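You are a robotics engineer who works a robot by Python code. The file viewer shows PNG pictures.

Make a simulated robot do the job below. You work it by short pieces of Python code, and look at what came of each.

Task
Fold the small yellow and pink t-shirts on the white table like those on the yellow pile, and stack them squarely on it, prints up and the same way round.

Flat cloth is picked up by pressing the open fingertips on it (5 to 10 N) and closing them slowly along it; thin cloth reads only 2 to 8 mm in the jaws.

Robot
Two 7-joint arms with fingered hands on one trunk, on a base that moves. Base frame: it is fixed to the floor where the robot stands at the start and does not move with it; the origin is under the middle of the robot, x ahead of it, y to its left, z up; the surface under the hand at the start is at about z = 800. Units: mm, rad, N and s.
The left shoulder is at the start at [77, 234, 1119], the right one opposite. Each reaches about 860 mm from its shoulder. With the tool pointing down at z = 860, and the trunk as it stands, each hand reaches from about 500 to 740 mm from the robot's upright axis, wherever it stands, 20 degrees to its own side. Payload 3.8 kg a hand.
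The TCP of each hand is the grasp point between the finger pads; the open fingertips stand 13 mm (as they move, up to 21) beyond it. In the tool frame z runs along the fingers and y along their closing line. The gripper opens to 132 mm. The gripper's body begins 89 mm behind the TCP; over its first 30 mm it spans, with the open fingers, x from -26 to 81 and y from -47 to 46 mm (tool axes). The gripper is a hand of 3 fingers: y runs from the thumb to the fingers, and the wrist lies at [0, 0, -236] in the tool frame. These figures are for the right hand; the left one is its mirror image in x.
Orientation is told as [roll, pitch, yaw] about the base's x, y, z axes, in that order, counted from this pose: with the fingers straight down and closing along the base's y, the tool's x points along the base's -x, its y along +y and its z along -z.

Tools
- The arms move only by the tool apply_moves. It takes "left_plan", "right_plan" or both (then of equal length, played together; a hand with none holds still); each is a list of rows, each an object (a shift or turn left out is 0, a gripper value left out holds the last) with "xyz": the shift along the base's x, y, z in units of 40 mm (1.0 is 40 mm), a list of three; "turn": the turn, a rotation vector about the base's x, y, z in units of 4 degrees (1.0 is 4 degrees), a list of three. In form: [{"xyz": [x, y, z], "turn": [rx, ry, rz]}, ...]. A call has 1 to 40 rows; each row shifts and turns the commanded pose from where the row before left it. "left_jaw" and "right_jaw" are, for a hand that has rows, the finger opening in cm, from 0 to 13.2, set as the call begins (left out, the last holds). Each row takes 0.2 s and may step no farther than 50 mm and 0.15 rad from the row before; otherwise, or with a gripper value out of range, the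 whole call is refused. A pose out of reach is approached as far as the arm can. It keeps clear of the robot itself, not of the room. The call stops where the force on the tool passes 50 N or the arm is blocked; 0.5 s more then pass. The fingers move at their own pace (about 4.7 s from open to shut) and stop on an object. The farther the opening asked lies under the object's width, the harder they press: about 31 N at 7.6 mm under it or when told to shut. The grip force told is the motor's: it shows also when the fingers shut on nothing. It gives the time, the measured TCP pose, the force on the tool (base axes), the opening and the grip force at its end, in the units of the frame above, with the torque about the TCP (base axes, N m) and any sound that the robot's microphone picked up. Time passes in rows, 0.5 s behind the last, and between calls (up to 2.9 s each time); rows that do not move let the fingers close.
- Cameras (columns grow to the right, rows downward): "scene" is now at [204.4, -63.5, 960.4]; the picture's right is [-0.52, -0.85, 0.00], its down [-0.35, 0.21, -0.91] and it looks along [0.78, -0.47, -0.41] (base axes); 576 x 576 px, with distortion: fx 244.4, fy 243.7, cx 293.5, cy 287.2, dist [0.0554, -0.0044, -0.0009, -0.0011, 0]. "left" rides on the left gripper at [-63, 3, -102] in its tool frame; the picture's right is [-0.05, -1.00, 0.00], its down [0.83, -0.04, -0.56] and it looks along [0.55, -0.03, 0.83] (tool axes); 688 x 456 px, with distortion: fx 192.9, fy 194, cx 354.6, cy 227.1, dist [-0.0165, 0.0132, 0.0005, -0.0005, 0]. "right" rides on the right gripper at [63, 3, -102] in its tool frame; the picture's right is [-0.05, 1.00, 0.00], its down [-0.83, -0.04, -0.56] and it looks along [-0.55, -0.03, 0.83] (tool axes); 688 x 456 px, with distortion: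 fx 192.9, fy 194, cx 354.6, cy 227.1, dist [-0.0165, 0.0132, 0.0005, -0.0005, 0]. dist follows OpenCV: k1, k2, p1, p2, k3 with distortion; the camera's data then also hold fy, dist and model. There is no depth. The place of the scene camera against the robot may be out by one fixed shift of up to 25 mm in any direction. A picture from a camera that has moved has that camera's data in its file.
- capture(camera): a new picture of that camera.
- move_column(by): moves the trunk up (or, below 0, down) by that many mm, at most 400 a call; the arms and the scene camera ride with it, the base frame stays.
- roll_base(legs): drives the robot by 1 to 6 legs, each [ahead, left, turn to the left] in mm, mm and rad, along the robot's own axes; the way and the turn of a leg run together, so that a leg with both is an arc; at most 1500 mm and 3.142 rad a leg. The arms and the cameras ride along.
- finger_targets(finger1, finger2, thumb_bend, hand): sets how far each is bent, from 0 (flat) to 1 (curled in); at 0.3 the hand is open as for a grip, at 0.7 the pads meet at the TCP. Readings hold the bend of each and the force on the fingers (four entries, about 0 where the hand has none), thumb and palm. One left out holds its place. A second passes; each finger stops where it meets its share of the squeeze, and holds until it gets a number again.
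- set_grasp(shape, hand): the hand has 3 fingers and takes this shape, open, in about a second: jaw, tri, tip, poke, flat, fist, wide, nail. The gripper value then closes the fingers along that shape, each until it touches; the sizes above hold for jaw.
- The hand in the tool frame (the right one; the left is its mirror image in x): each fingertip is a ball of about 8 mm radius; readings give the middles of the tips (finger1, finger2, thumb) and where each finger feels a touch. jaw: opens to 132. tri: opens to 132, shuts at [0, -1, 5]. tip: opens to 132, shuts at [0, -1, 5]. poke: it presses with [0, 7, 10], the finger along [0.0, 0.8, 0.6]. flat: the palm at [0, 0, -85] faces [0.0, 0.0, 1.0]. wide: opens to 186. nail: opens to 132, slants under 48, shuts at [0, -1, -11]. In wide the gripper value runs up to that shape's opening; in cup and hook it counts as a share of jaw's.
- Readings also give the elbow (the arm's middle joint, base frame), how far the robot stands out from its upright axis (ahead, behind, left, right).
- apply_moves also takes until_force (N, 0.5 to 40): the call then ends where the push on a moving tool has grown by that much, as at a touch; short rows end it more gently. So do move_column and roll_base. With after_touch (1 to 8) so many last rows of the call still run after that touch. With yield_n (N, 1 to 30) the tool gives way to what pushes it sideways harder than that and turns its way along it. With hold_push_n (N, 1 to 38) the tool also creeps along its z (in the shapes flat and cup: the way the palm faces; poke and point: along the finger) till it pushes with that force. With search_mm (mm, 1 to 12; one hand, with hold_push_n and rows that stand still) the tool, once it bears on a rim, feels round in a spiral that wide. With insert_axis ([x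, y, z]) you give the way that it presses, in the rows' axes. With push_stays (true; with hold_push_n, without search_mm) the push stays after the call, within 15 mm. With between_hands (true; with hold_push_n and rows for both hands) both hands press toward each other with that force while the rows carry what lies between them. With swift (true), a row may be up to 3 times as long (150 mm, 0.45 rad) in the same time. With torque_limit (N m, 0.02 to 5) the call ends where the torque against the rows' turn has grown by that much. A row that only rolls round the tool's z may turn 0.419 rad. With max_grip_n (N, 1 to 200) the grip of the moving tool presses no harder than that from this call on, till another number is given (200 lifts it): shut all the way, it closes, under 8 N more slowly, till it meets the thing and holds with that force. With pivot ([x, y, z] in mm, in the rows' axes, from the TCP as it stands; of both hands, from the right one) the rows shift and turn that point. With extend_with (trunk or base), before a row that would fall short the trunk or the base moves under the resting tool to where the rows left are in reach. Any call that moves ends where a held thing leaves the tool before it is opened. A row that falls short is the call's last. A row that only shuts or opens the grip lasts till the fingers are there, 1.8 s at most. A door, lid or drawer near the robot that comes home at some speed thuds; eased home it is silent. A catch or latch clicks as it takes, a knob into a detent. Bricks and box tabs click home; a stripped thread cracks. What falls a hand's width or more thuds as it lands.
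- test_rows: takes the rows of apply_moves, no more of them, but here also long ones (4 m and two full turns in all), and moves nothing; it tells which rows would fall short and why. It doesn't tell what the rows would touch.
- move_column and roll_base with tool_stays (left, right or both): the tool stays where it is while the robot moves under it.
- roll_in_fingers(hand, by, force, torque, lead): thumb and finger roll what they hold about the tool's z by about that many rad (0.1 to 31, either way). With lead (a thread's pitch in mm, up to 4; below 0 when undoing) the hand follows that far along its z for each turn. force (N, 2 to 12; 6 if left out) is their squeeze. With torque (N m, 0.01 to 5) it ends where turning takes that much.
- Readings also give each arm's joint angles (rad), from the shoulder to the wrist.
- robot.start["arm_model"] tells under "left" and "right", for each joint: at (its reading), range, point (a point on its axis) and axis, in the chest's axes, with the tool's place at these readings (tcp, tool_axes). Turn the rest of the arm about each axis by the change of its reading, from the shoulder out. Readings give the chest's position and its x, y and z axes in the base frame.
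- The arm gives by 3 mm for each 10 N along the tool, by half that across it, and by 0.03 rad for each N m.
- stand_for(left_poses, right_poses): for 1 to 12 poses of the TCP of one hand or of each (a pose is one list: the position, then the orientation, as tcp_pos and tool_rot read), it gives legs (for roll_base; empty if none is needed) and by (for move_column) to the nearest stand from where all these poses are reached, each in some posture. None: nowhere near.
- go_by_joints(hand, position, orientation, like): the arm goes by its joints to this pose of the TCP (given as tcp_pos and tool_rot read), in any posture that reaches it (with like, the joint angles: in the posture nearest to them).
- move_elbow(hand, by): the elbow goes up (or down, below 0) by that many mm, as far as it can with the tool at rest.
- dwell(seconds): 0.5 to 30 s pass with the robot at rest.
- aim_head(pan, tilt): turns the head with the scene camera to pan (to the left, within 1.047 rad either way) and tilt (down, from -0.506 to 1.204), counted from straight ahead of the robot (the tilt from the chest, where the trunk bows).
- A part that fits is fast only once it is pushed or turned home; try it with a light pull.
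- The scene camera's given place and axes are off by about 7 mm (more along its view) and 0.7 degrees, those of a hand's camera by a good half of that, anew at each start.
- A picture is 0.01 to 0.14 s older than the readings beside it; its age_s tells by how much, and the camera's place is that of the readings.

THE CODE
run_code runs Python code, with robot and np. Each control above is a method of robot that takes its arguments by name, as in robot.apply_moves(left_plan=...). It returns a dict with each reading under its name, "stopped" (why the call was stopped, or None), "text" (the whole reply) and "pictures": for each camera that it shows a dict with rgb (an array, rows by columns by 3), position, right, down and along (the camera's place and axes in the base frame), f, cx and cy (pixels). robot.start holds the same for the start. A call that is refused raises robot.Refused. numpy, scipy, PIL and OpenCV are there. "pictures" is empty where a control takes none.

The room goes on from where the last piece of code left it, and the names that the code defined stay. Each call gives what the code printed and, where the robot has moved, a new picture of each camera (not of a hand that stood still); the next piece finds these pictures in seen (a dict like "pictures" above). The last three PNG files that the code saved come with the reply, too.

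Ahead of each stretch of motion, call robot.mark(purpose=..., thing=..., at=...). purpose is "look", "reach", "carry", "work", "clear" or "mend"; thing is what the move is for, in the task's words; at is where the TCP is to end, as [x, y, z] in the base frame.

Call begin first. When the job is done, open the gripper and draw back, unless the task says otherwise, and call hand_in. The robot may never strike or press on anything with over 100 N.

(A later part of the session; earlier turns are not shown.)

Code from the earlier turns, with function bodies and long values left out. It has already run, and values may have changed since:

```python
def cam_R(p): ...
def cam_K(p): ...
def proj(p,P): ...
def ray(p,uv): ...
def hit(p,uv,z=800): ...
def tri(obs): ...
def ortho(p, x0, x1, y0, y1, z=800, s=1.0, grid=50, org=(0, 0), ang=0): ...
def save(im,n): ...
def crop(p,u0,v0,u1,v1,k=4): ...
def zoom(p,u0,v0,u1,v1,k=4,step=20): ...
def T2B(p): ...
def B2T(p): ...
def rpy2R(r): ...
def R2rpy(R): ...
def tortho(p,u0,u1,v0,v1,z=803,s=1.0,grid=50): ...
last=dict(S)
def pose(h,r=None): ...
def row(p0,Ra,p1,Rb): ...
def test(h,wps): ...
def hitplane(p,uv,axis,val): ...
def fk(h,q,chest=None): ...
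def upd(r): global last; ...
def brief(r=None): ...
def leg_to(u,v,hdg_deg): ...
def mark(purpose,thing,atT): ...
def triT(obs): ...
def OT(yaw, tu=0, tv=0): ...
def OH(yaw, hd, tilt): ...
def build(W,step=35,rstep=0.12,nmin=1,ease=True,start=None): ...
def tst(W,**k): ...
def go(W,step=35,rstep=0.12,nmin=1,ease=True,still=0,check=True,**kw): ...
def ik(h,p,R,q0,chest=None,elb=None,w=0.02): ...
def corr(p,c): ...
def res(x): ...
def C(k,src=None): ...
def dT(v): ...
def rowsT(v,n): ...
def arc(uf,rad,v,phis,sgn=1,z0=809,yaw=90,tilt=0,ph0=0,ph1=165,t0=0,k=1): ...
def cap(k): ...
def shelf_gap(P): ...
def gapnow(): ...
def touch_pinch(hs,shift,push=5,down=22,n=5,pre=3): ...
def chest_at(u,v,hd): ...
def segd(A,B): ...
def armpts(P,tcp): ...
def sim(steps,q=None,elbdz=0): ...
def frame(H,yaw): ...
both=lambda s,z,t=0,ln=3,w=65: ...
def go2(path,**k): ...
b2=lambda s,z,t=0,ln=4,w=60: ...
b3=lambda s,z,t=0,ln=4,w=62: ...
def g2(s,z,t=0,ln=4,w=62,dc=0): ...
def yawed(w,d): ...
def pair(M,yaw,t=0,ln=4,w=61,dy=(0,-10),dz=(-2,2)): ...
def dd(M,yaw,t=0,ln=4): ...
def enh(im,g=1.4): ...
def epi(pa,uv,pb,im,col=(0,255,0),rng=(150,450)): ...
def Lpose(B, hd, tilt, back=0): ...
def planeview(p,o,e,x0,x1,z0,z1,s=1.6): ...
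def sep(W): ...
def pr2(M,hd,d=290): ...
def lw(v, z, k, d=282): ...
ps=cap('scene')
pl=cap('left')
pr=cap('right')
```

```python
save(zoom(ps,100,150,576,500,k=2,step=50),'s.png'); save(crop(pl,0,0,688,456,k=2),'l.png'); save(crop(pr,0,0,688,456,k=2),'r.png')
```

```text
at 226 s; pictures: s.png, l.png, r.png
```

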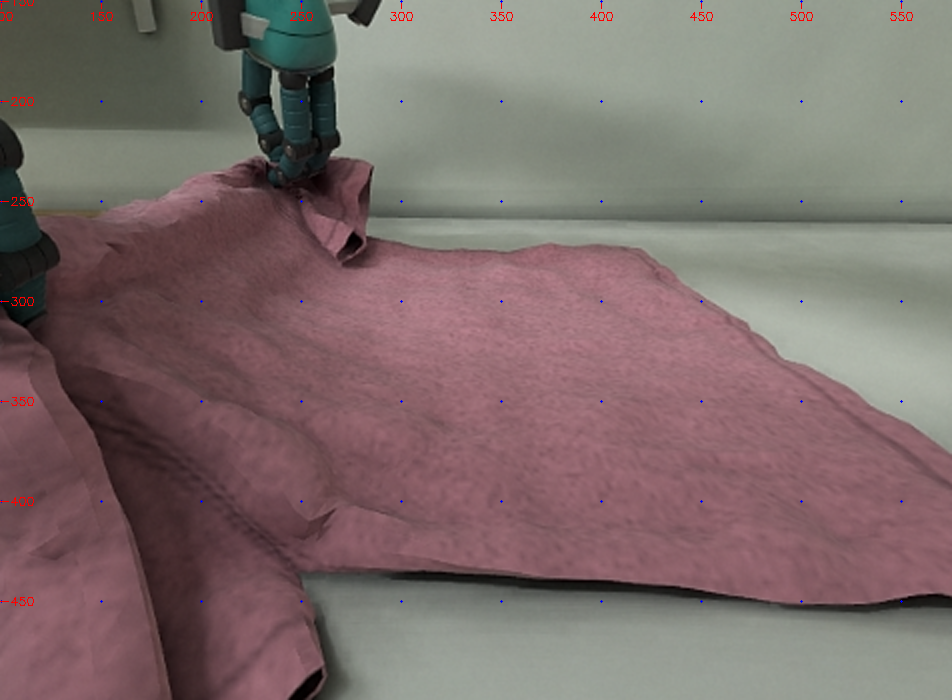

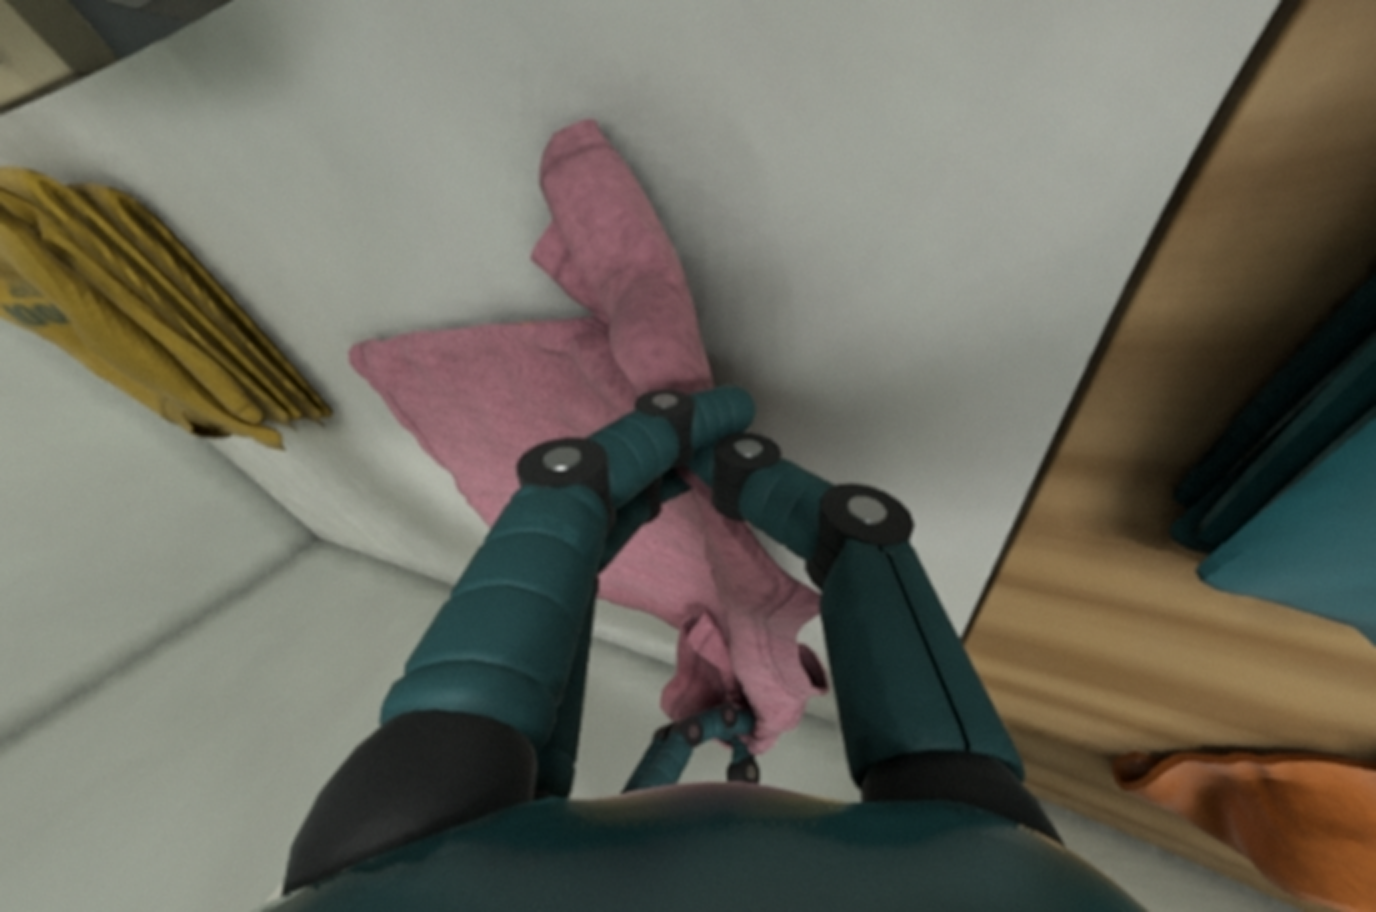

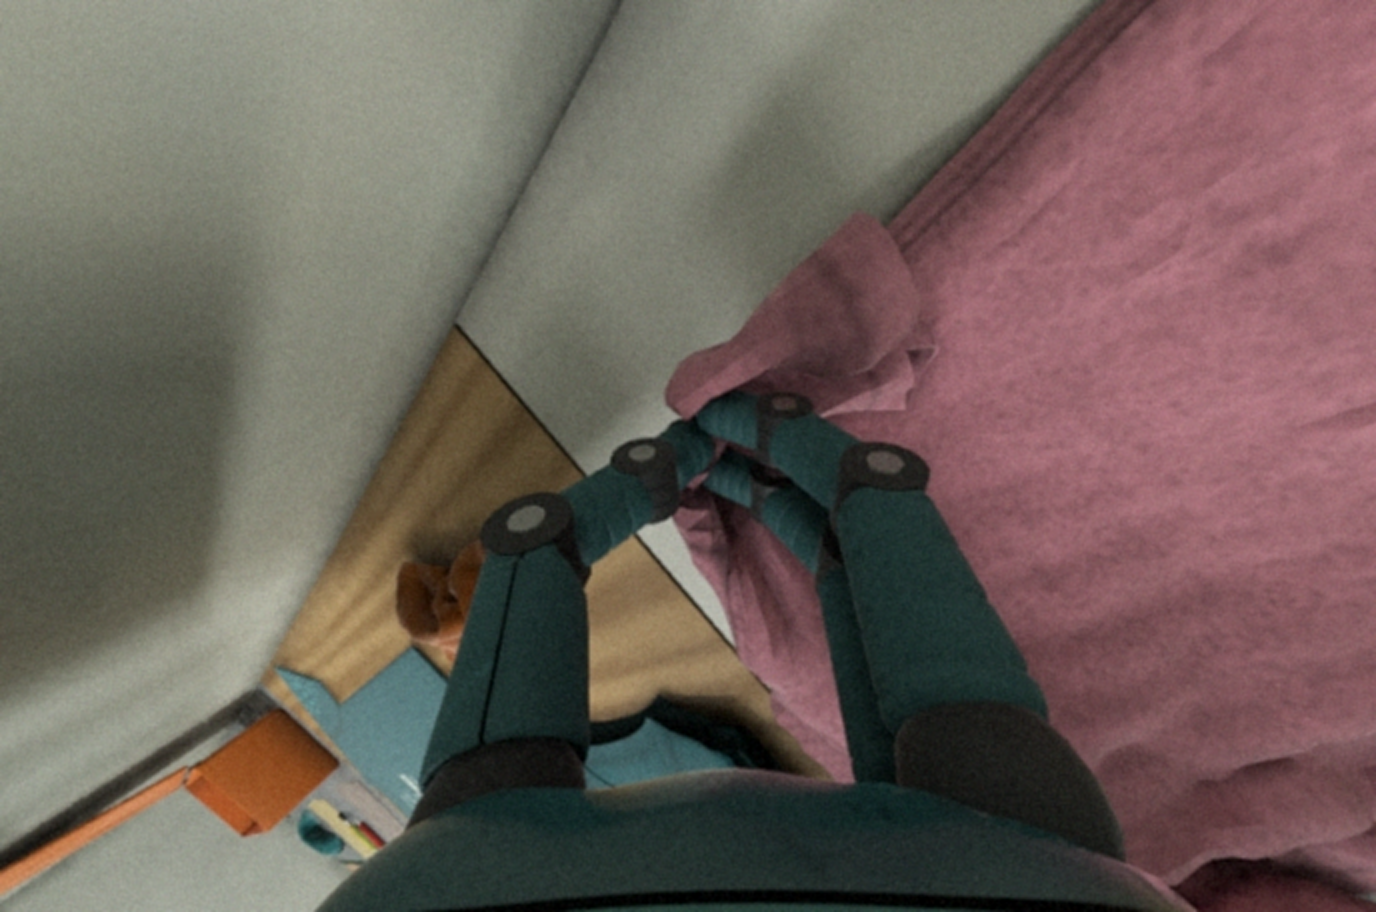

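```python
mark('carry','pink t-shirt',[748,72,832])
r=go2([lw(66,860,1),lw(72,834,1)],step=20)
brief()
ps=cap('scene'); pl=cap('left'); pr=cap('right')
save(zoom(ps,0,150,576,520,k=2,step=50),'s.png'); save(crop(pl,150,50,550,400,k=3),'l.png'); save(crop(pr,150,50,550,400,k=3),'r.png')
```

```text
t 227.3 stopped None
left T [607.   85.4 834. ] rpyT [ 21.8   5.6 171. ] F [ 0.8 -0.6 -1.1] gap 0.0 grip 30.3 elb [ 450.  407. 1168.] q [ 1.9   1.37 -1.7   2.23 -1.43  0.82  2.39]
right T [888.5  57.9 833.2] rpyT [-19.   10.  138.4] F [ 1.1 -0.   0.3] gap 0.0 grip 31.1 elb [ 663. -233. 1081.] q [ 1.87  0.34 -1.32  0.95  1.23 -1.23 -2.79]
base T [ 242. -112.] hdgT 9.1
t 227.3 stopped None
left T [607.   85.4 834. ] rpyT [ 21.8   5.6 171. ] F [ 0.8 -0.6 -1.1] gap 0.0 grip 30.3 elb [ 450.  407. 1168.] q [ 1.9   1.37 -1.7   2.23 -1.43  0.82  2.39]
right T [888.5  57.9 833.2] rpyT [-19.   10.  138.4] F [ 1.1 -0.   0.3] gap 0.0 grip 31.1 elb [ 663. -233. 1081.] q [ 1.87  0.34 -1.32  0.95  1.23 -1.23 -2.79]
base T [ 242. -112.] hdgT 9.1
at 228 s; pictures: scene, right, left, s.png, l.png, r.png
```

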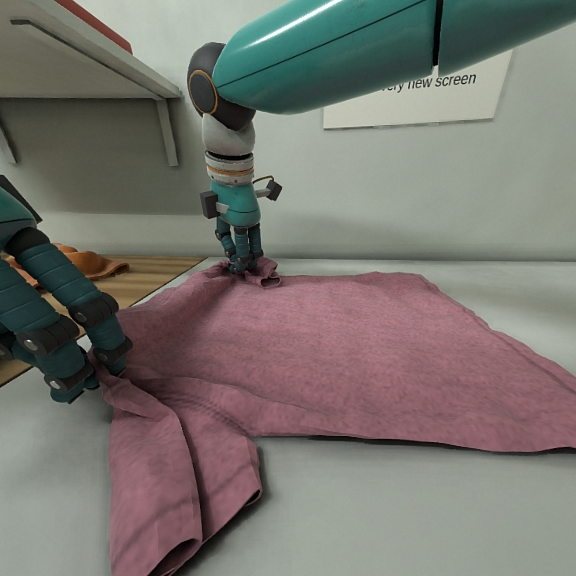

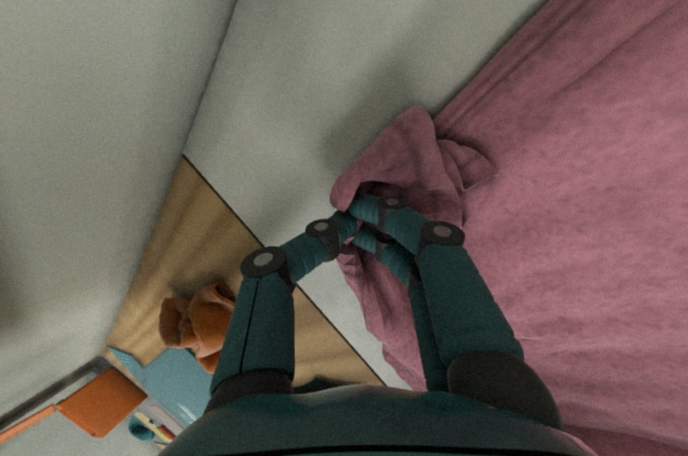

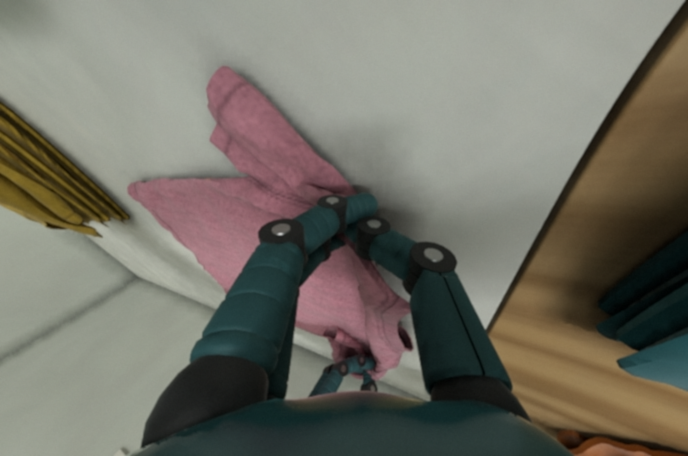

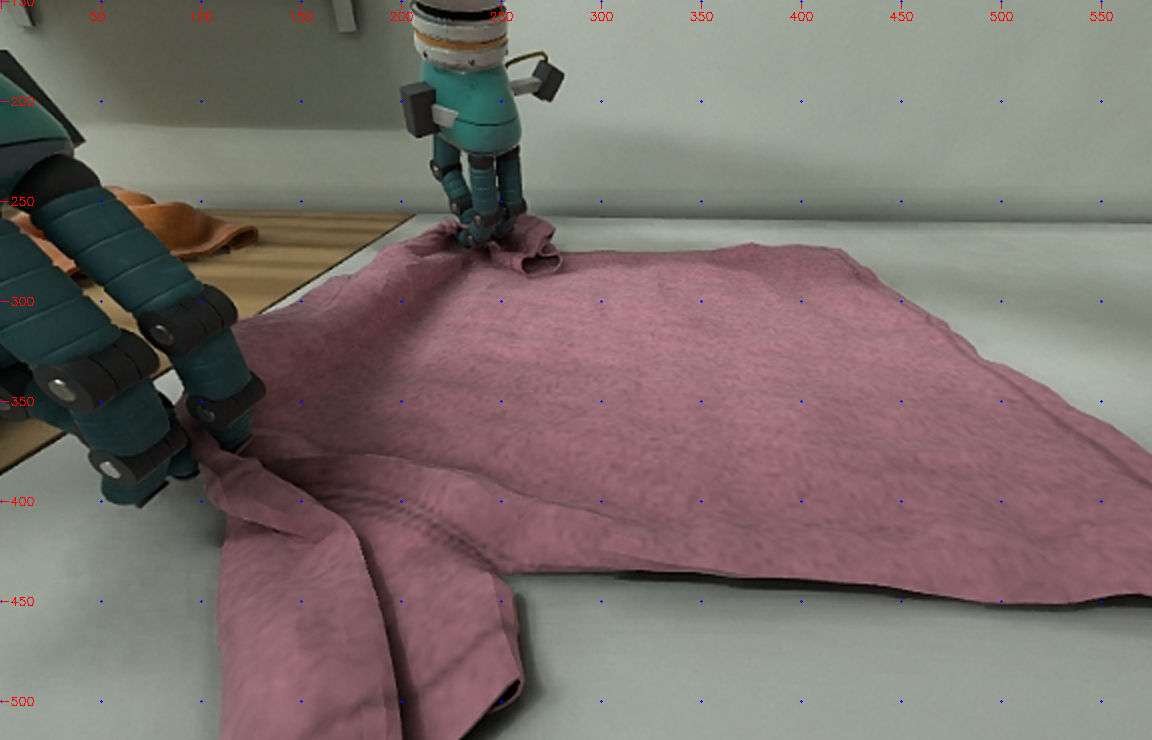

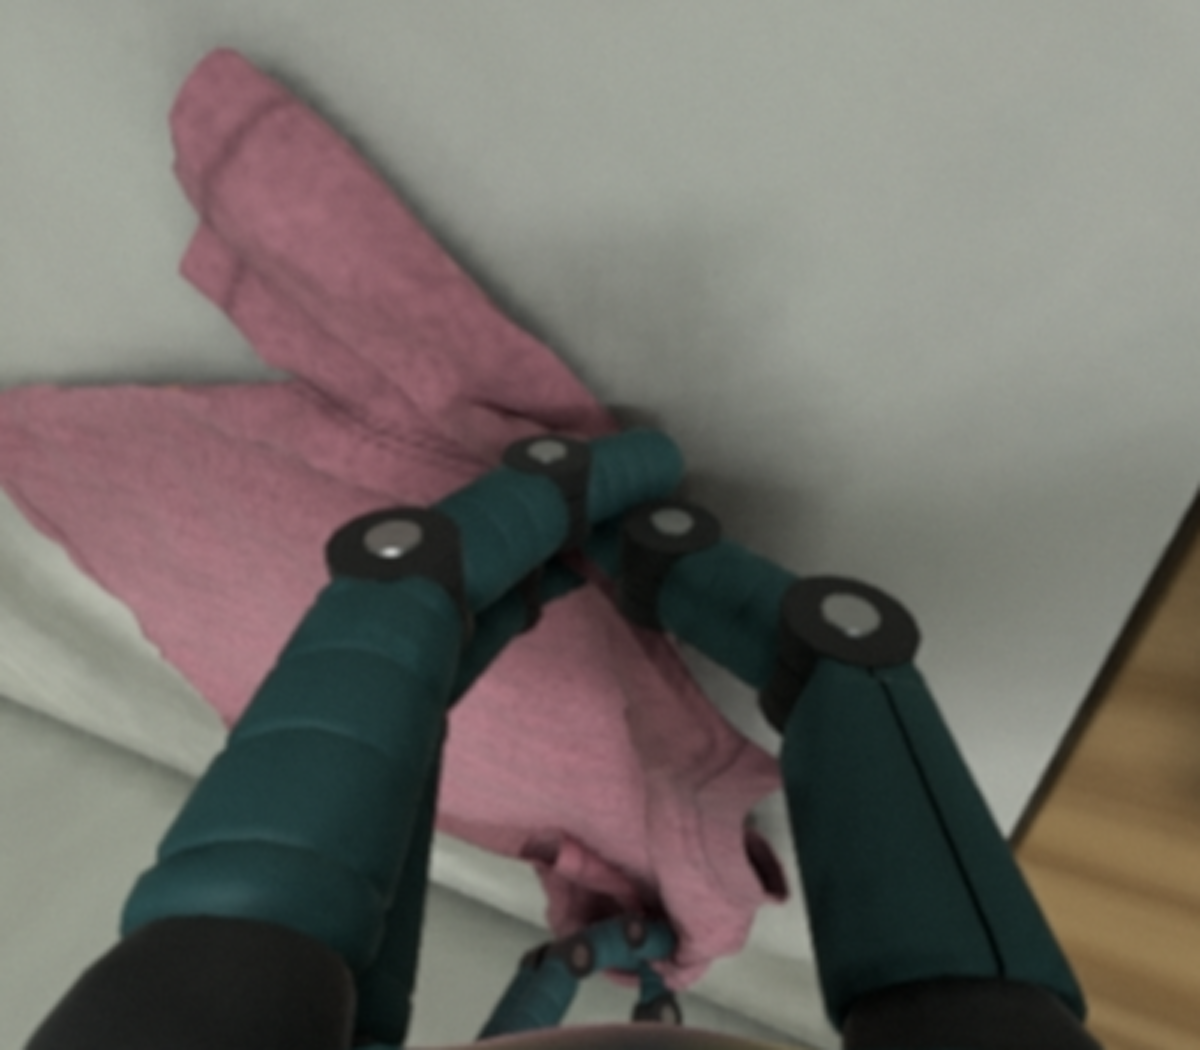

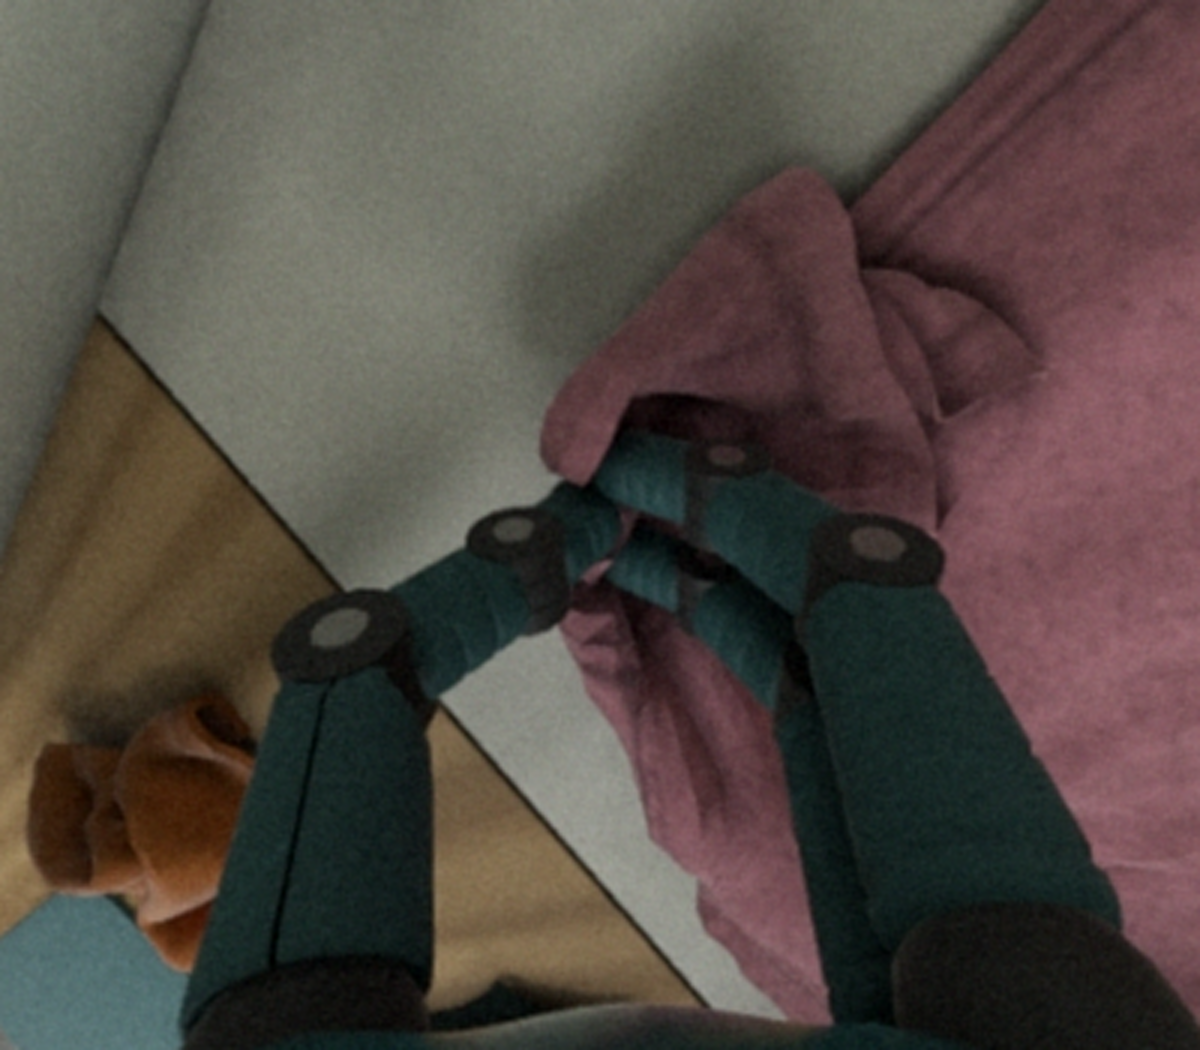

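```python
r=go2([lw(77,823,1)],step=20)
mark('clear','pink t-shirt',[748,72,940])
L,R=lw(77,823,1)
r=go({'left':[L],'right':[R]},nmin=1,still=4,left_jaw=3.2,right_jaw=3.2)
L1,R1=lw(80,850,1)
r=go({'left':[L1,([600,85,890],OT(160,0,-12)),([585,55,960],OT(130,5,-10))],'right':[R1,([888,65,890],OT(135,8,15)),([880,30,965],OT(120,15,5))]},step=25)
print(gapnow())
ps=cap('scene'); pl=cap('left'); pr=cap('right')
save(tortho(ps,430,1040,-400,200,s=1.6),'s.png'); save(tortho(pl,430,1040,-400,200,s=1.6),'l.png'); save(tortho(pr,430,1040,-400,200,s=1.6),'r.png')
```

```text
t 228.5 stopped None
left T [606.6  91.3 822.9] rpyT [ 21.3   5.5 171.4] F [ 0.8 -0.6 -1. ] gap 0.0 grip 31.1 elb [ 450.  408. 1164.] q [ 1.87  1.37 -1.72  2.22 -1.46  0.81  2.4 ]
right T [889.2  63.2 824.1] rpyT [-19.1  10.1 138.3] F [ 0.6 -0.5  0.2] gap 0.0 grip 31.2 elb [ 660. -226. 1075.] q [ 1.86  0.31 -1.33  0.91  1.22 -1.21 -2.81]
base T [ 242. -112.] hdgT 9.1
t 230.1 stopped None
left T [607.1  91.  822.7] rpyT [ 21.2   5.8 171. ] F [ 0.8 -0.7 -0.8] gap 33.6 grip 0.1 elb [ 450.  409. 1164.] q [ 1.87  1.37 -1.72  2.22 -1.47  0.81  2.4 ]
right T [889.   63.5 823.3] rpyT [-19.   10.  138.4] F [1.2 0.1 2. ] gap 33.8 grip 0.1 elb [ 660. -225. 1075.] q [ 1.86  0.31 -1.33  0.91  1.22 -1.21 -2.81]
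base T [ 242. -112.] hdgT 9.1
t 232.7 stopped None
left T [585.1  55.3 960.6] rpyT [  2.6  11.  130.4] F [ 0.6 -0.2 -0.7] gap 32.2 grip 0.1 elb [ 464.  374. 1240.] q [ 2.24  1.3  -1.54  2.35 -1.29  1.19  2.04]
right T [880.8  29.4 964.4] rpyT [-15.9   3.2 119.7] F [ 1.   0.1 -0.1] gap 31.6 grip 0.1 elb [ 666. -247. 1152.] q [ 2.05  0.44 -1.21  0.97  1.39 -1.5  -2.54]
base T [ 242. -112.] hdgT 9.1
221
at 233 s; pictures: scene, right, left, s.png, l.png, r.png
```

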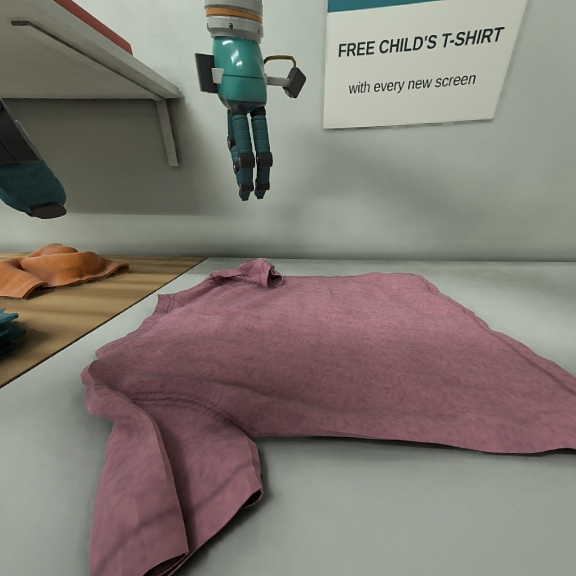

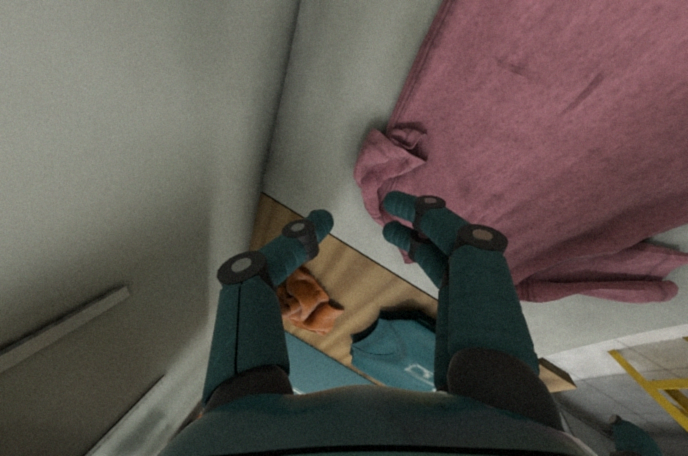

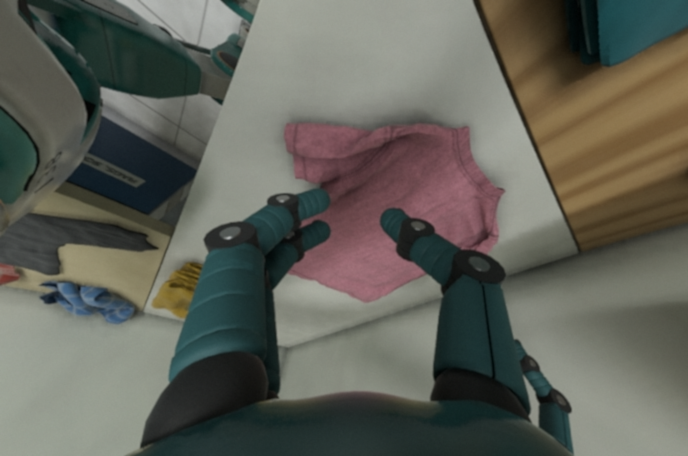

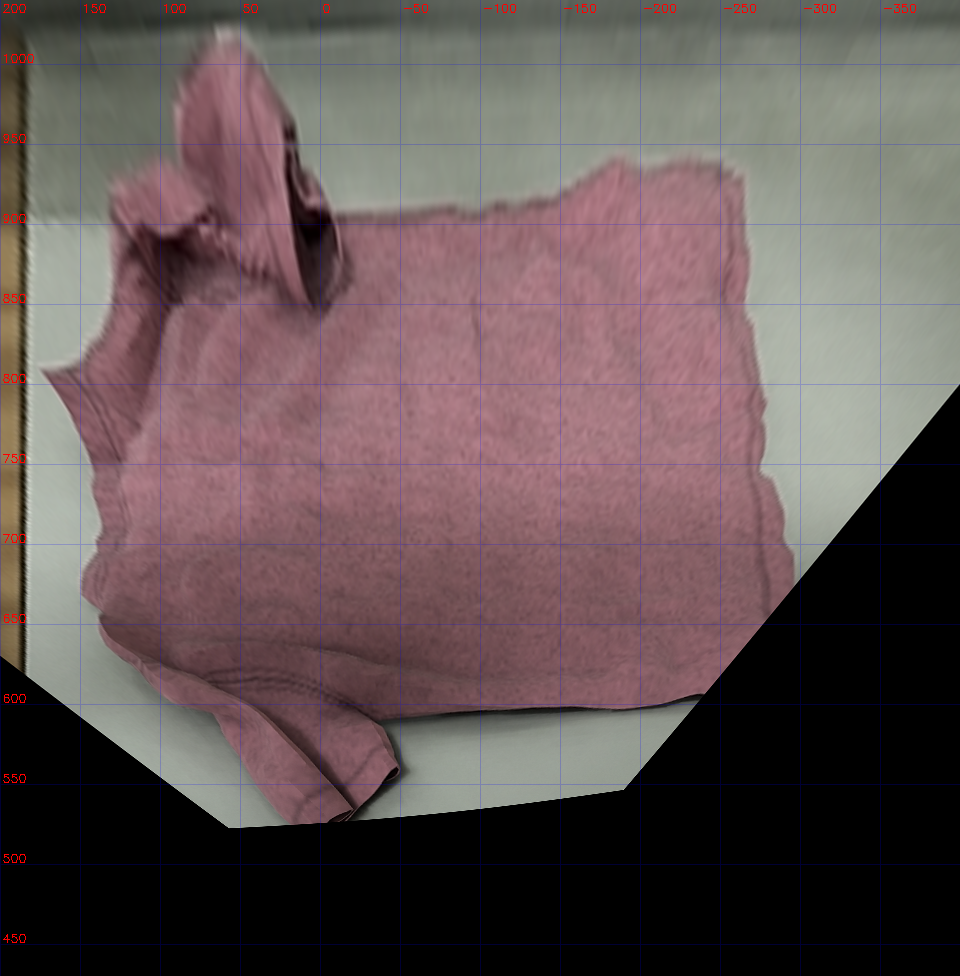

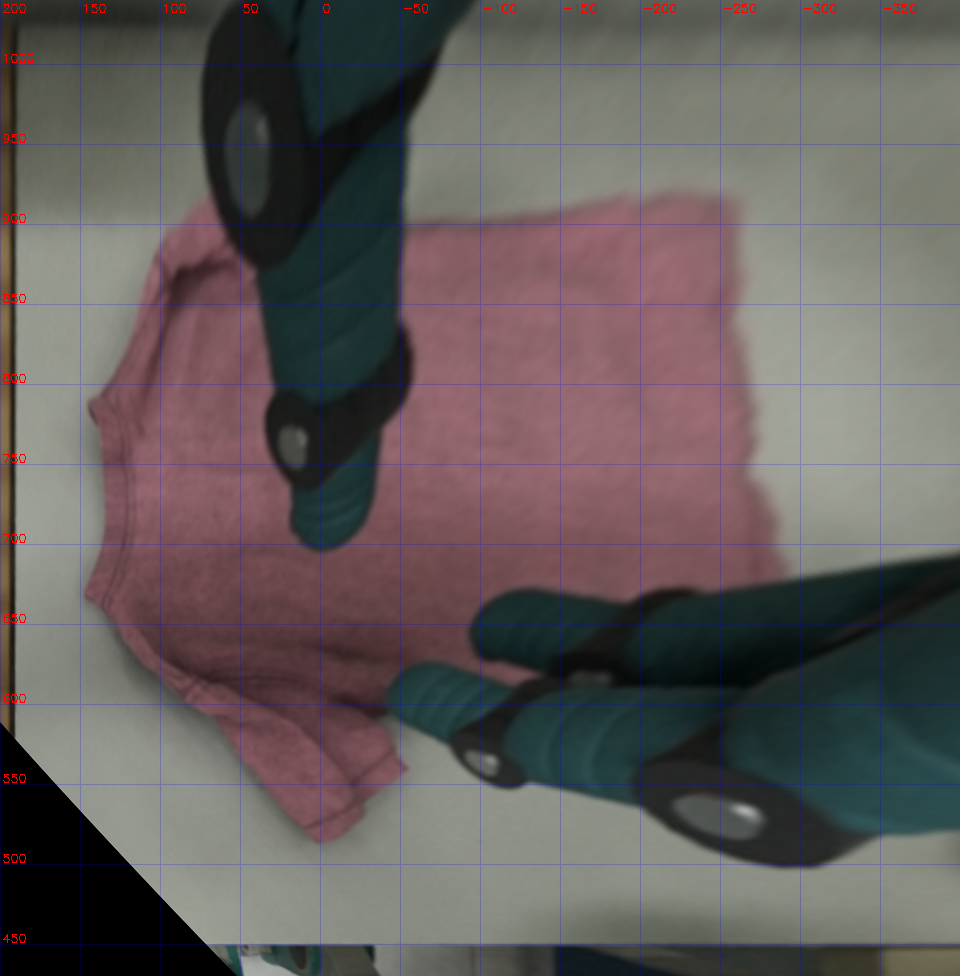

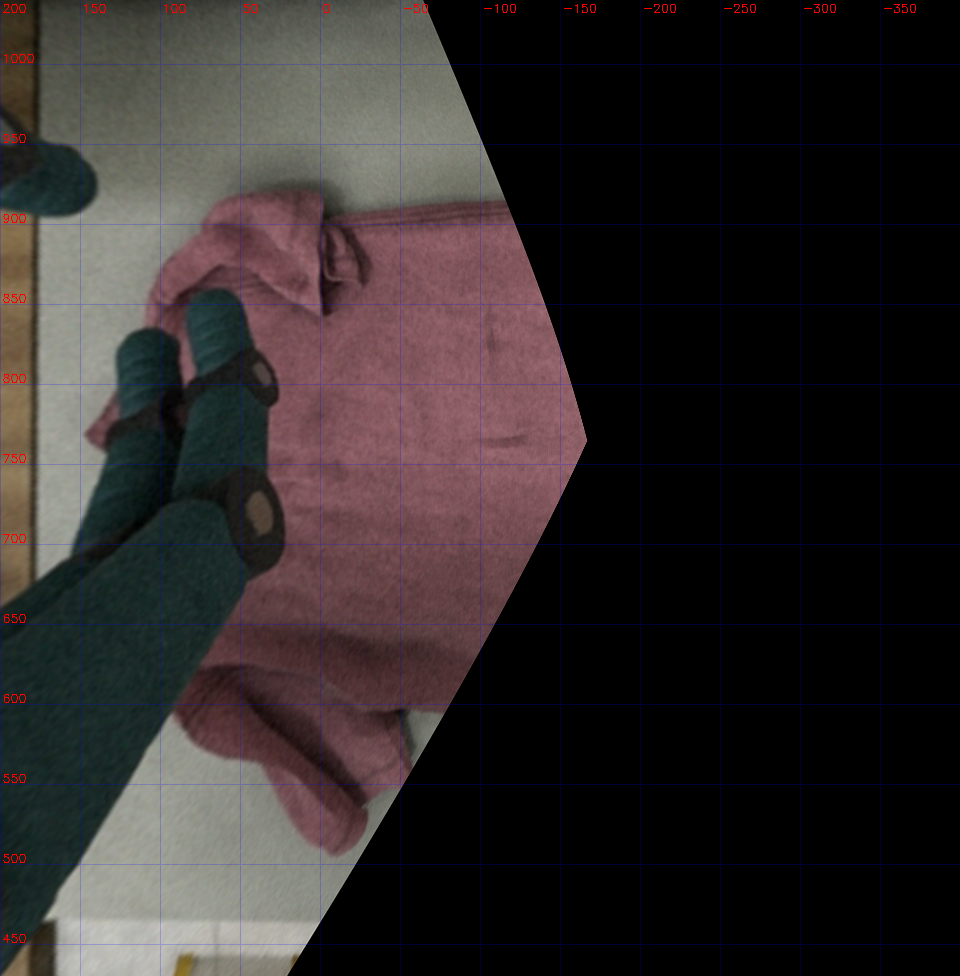

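```python
save(enh(zoom(pr,340,100,460,230,k=8,step=10)),'r.png'); save(enh(zoom(ps,150,240,310,320,k=8,step=10)),'s.png'); save(enh(zoom(pl,270,105,520,270,k=5,step=20)),'l.png')
PS,PL,PR=ps,pl,pr
```

```text
at 233 s; pictures: r.png, s.png, l.png
```

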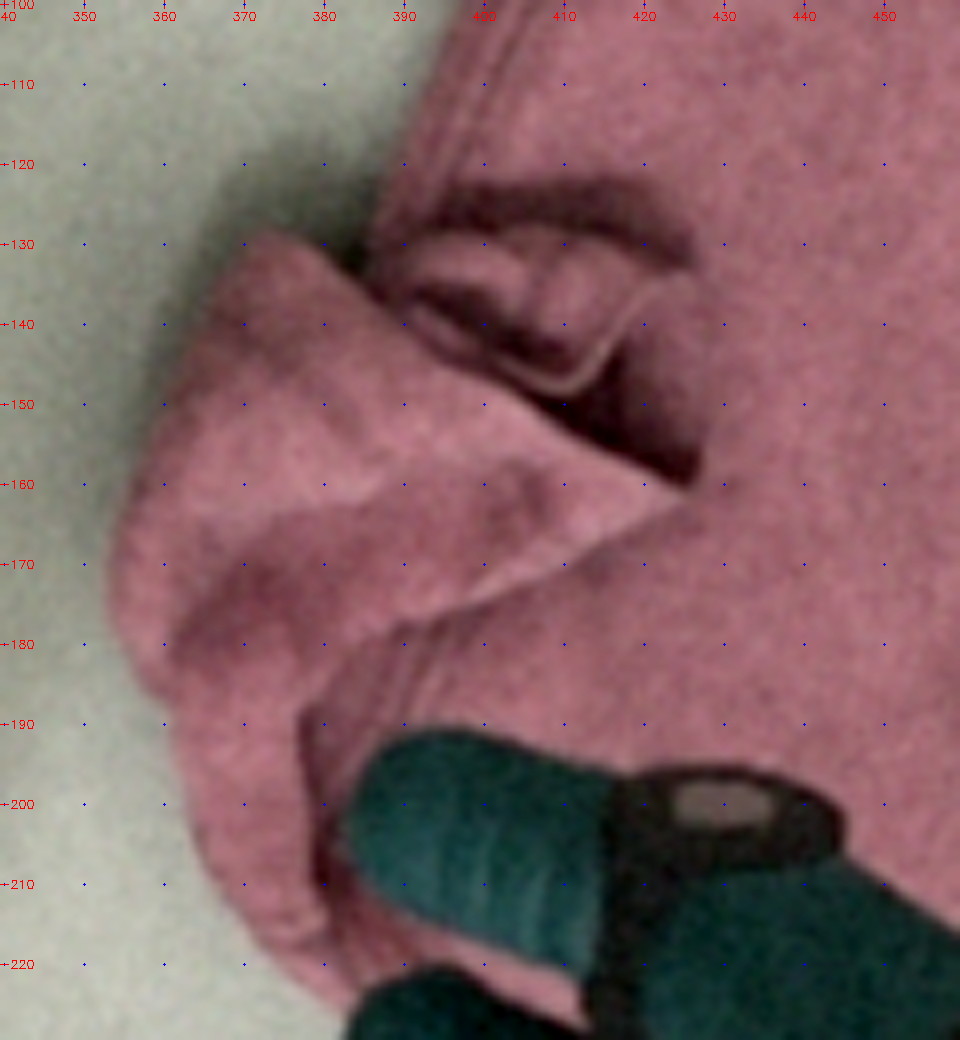

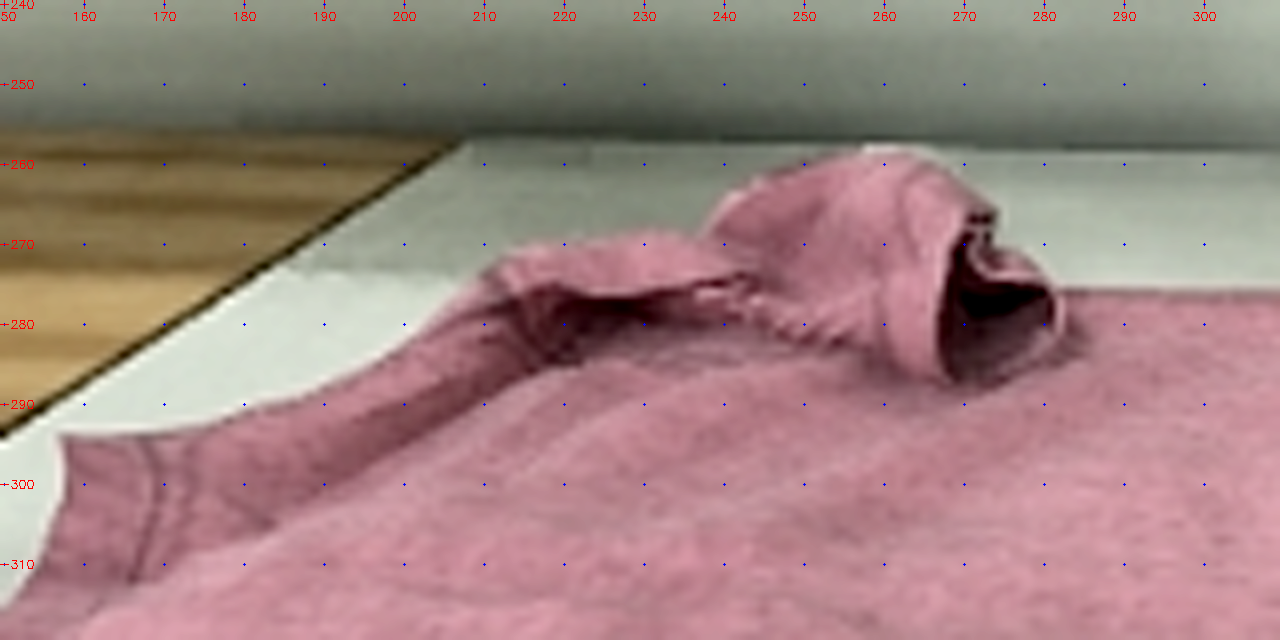

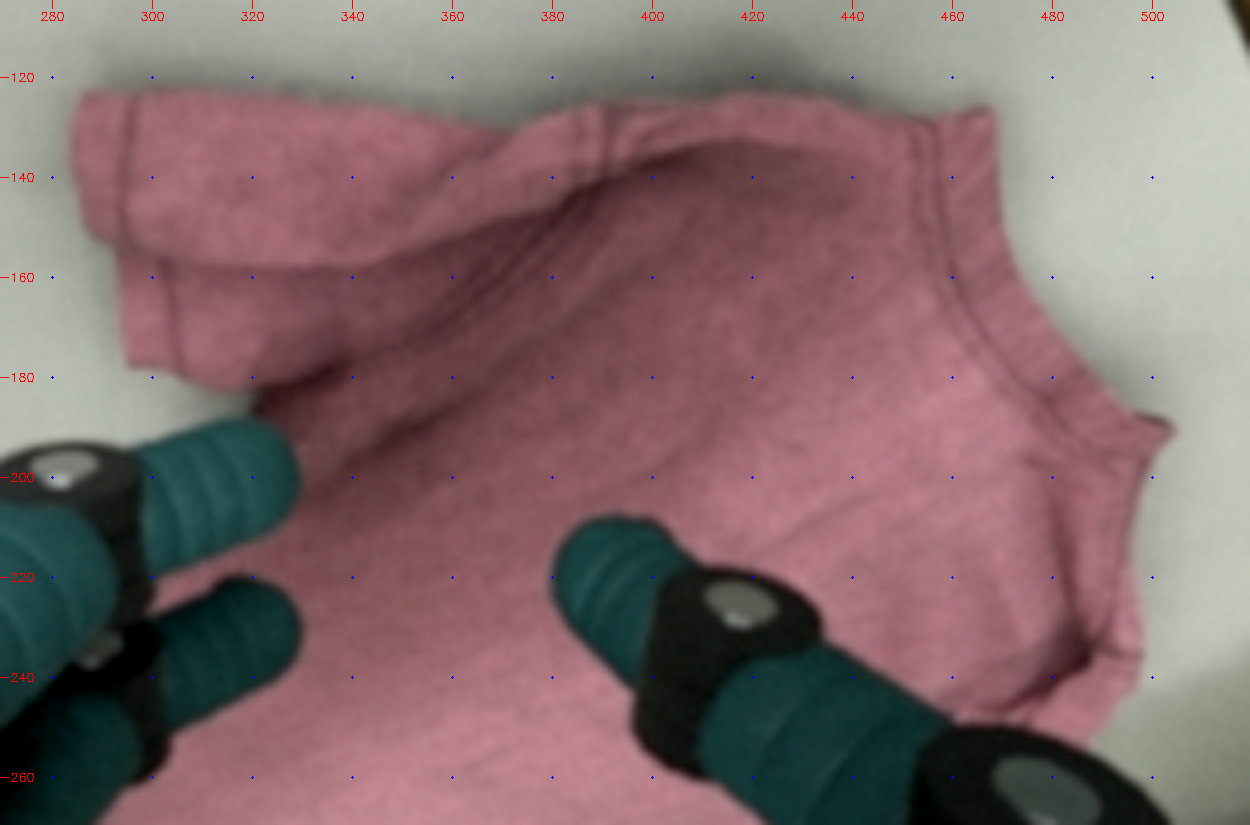

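```python
np.set_printoptions(precision=1,suppress=True)
print('far corner',triT([(PR,(426,161)),(PS,(268,287))]))
print('far cuff ridge',triT([(PR,(374,128)),(PS,(273,266))]))
print('far cuff lower corner',triT([(PR,(424,133)),(PS,(282,279))]))
print('far top edge kink',triT([(PR,(378,188)),(PS,(238,274))]))
print('far shoulder',triT([(PR,(380,215)),(PS,(217,275)),(PL,(490,237))]))
save(enh(zoom(PS,60,280,300,576,k=4,step=20)),'s.png'); save(enh(zoom(PR,480,220,688,330,k=6,step=10)),'r.png')
```

```text
far corner (array([841.8,   0.9, 805.8]), [array([-1.4,  2.7]), array([2.1, 0.3])])
far cuff ridge (array([914.4,   2.2, 818.2]), [array([-2.1,  5.8]), array([3.4, 0.3])])
far cuff lower corner (array([863.2, -21.2, 812.5]), [array([-2.4,  4.8]), array([3.1, 0.1])])
far top edge kink (array([873.6,  60. , 814.6]), [array([-1.1,  2.9]), array([2.3, 0.7])])
far shoulder (array([851.6,  91.4, 818.8]), [array([-1.8,  2.5]), array([0.9, 1.3]), array([-1.5,  0.8])])
at 233 s; pictures: s.png, r.png
```

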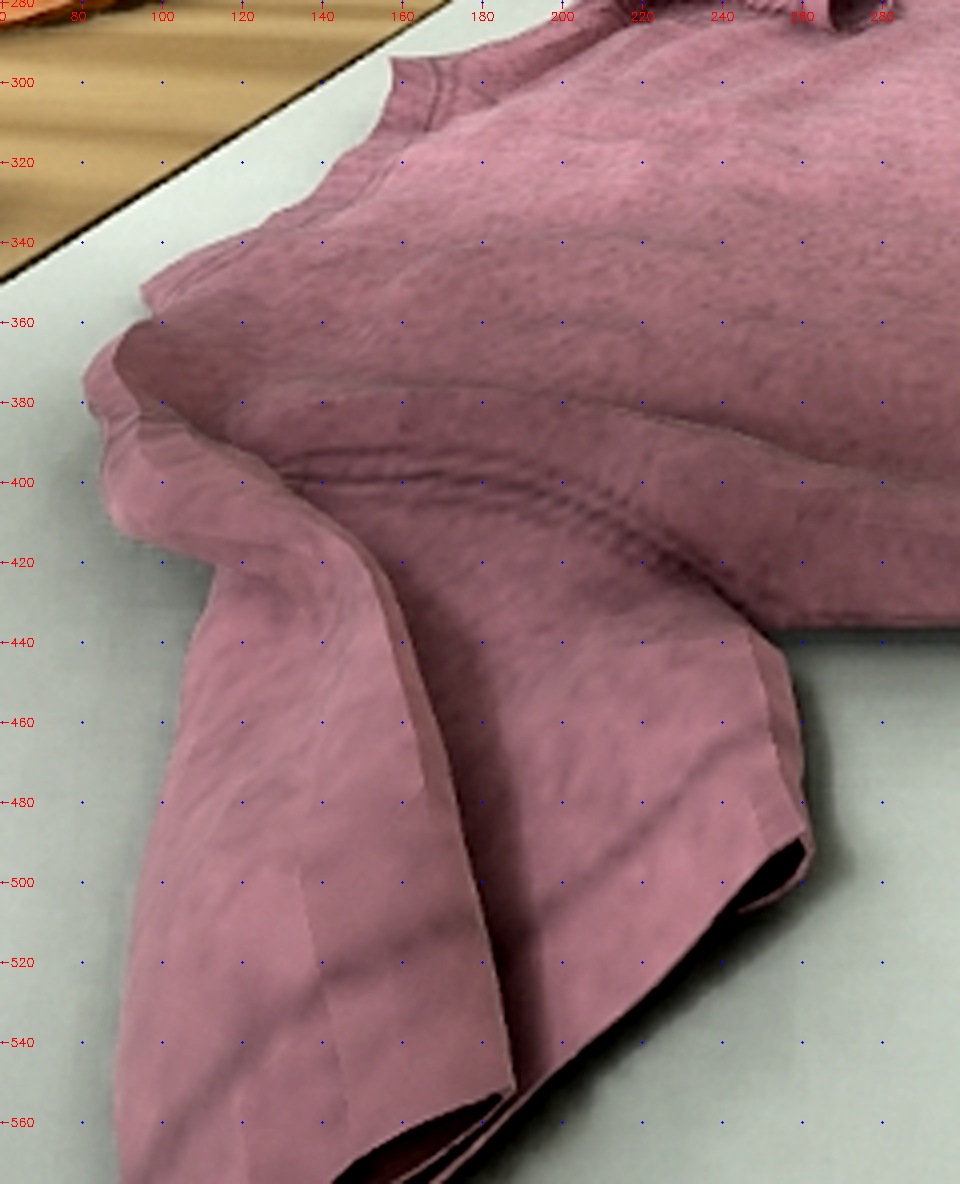

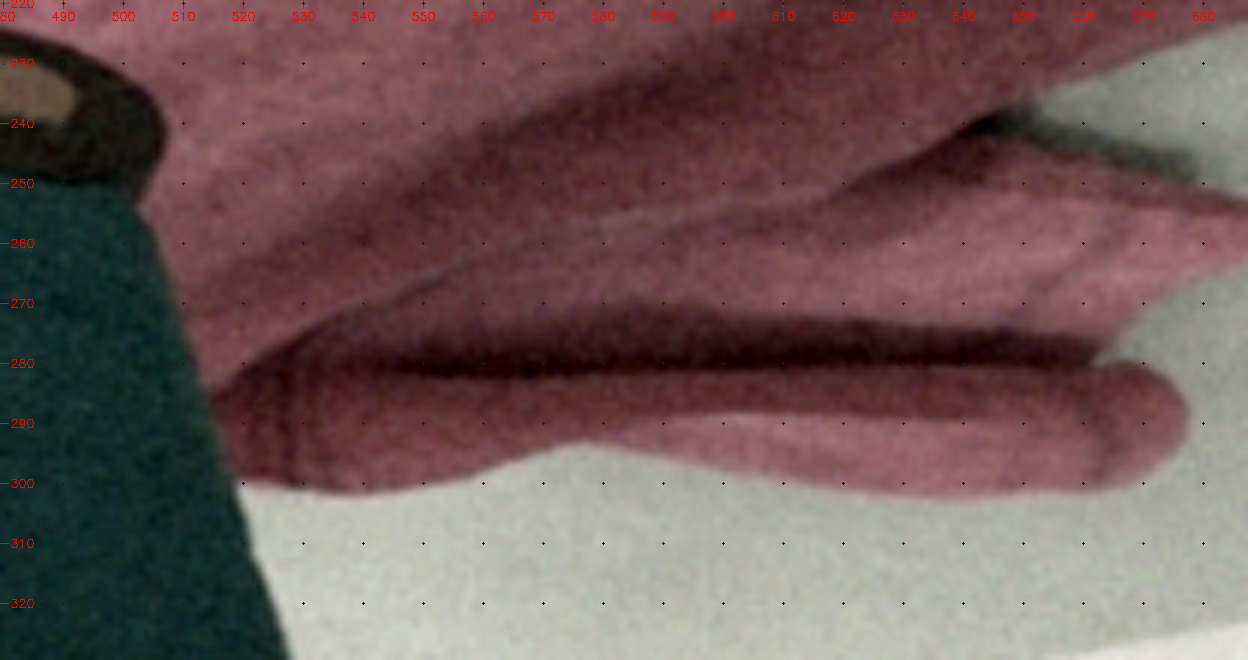

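```python
print('near top corner',triT([(PL,(290,152)),(PS,(188,551))]))
print('near lower corner',triT([(PL,(295,178)),(PS,(262,490))]))
print('near top edge mid',triT([(PL,(340,157)),(PS,(155,420))]))
print('near shoulder seam',triT([(PL,(388,142)),(PS,(98,383))]))
print('near neck',triT([(PL,(468,126)),(PS,(95,353))]))
print('far neck',triT([(PL,(505,190)),(PS,(157,294))]))
print('armpit',triT([(PL,(320,186)),(PS,(252,436))]))
print(last['left'].keys() if 'left' in last else last.keys())
import dis
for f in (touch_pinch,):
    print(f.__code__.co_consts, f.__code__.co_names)
```

```text
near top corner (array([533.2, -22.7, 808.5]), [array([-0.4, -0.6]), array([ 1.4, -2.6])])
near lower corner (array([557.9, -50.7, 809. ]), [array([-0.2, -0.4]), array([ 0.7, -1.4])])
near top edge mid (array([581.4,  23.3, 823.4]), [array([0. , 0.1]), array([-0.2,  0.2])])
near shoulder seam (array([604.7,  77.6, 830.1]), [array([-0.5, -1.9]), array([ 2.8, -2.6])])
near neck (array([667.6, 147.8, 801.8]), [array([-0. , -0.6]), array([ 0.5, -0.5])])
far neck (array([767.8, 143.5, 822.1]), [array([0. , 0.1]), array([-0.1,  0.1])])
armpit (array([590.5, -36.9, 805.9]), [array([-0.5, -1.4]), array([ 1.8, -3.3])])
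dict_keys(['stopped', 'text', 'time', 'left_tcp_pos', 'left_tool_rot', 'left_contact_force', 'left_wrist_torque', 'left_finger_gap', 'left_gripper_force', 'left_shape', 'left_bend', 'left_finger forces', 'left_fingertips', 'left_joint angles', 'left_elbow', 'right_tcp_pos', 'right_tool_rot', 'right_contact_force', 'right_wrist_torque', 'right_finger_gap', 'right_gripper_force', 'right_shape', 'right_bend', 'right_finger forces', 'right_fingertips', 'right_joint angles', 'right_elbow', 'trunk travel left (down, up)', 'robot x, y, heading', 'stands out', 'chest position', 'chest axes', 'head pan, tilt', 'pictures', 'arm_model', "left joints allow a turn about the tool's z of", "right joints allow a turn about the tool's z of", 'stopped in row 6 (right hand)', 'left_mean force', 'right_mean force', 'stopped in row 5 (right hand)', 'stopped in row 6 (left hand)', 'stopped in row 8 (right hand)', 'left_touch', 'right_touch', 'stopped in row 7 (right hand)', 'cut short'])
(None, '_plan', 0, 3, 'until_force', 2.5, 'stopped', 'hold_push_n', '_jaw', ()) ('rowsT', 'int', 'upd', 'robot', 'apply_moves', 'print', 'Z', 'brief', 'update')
at 233 s; pictures: none, as the robot has not moved
```

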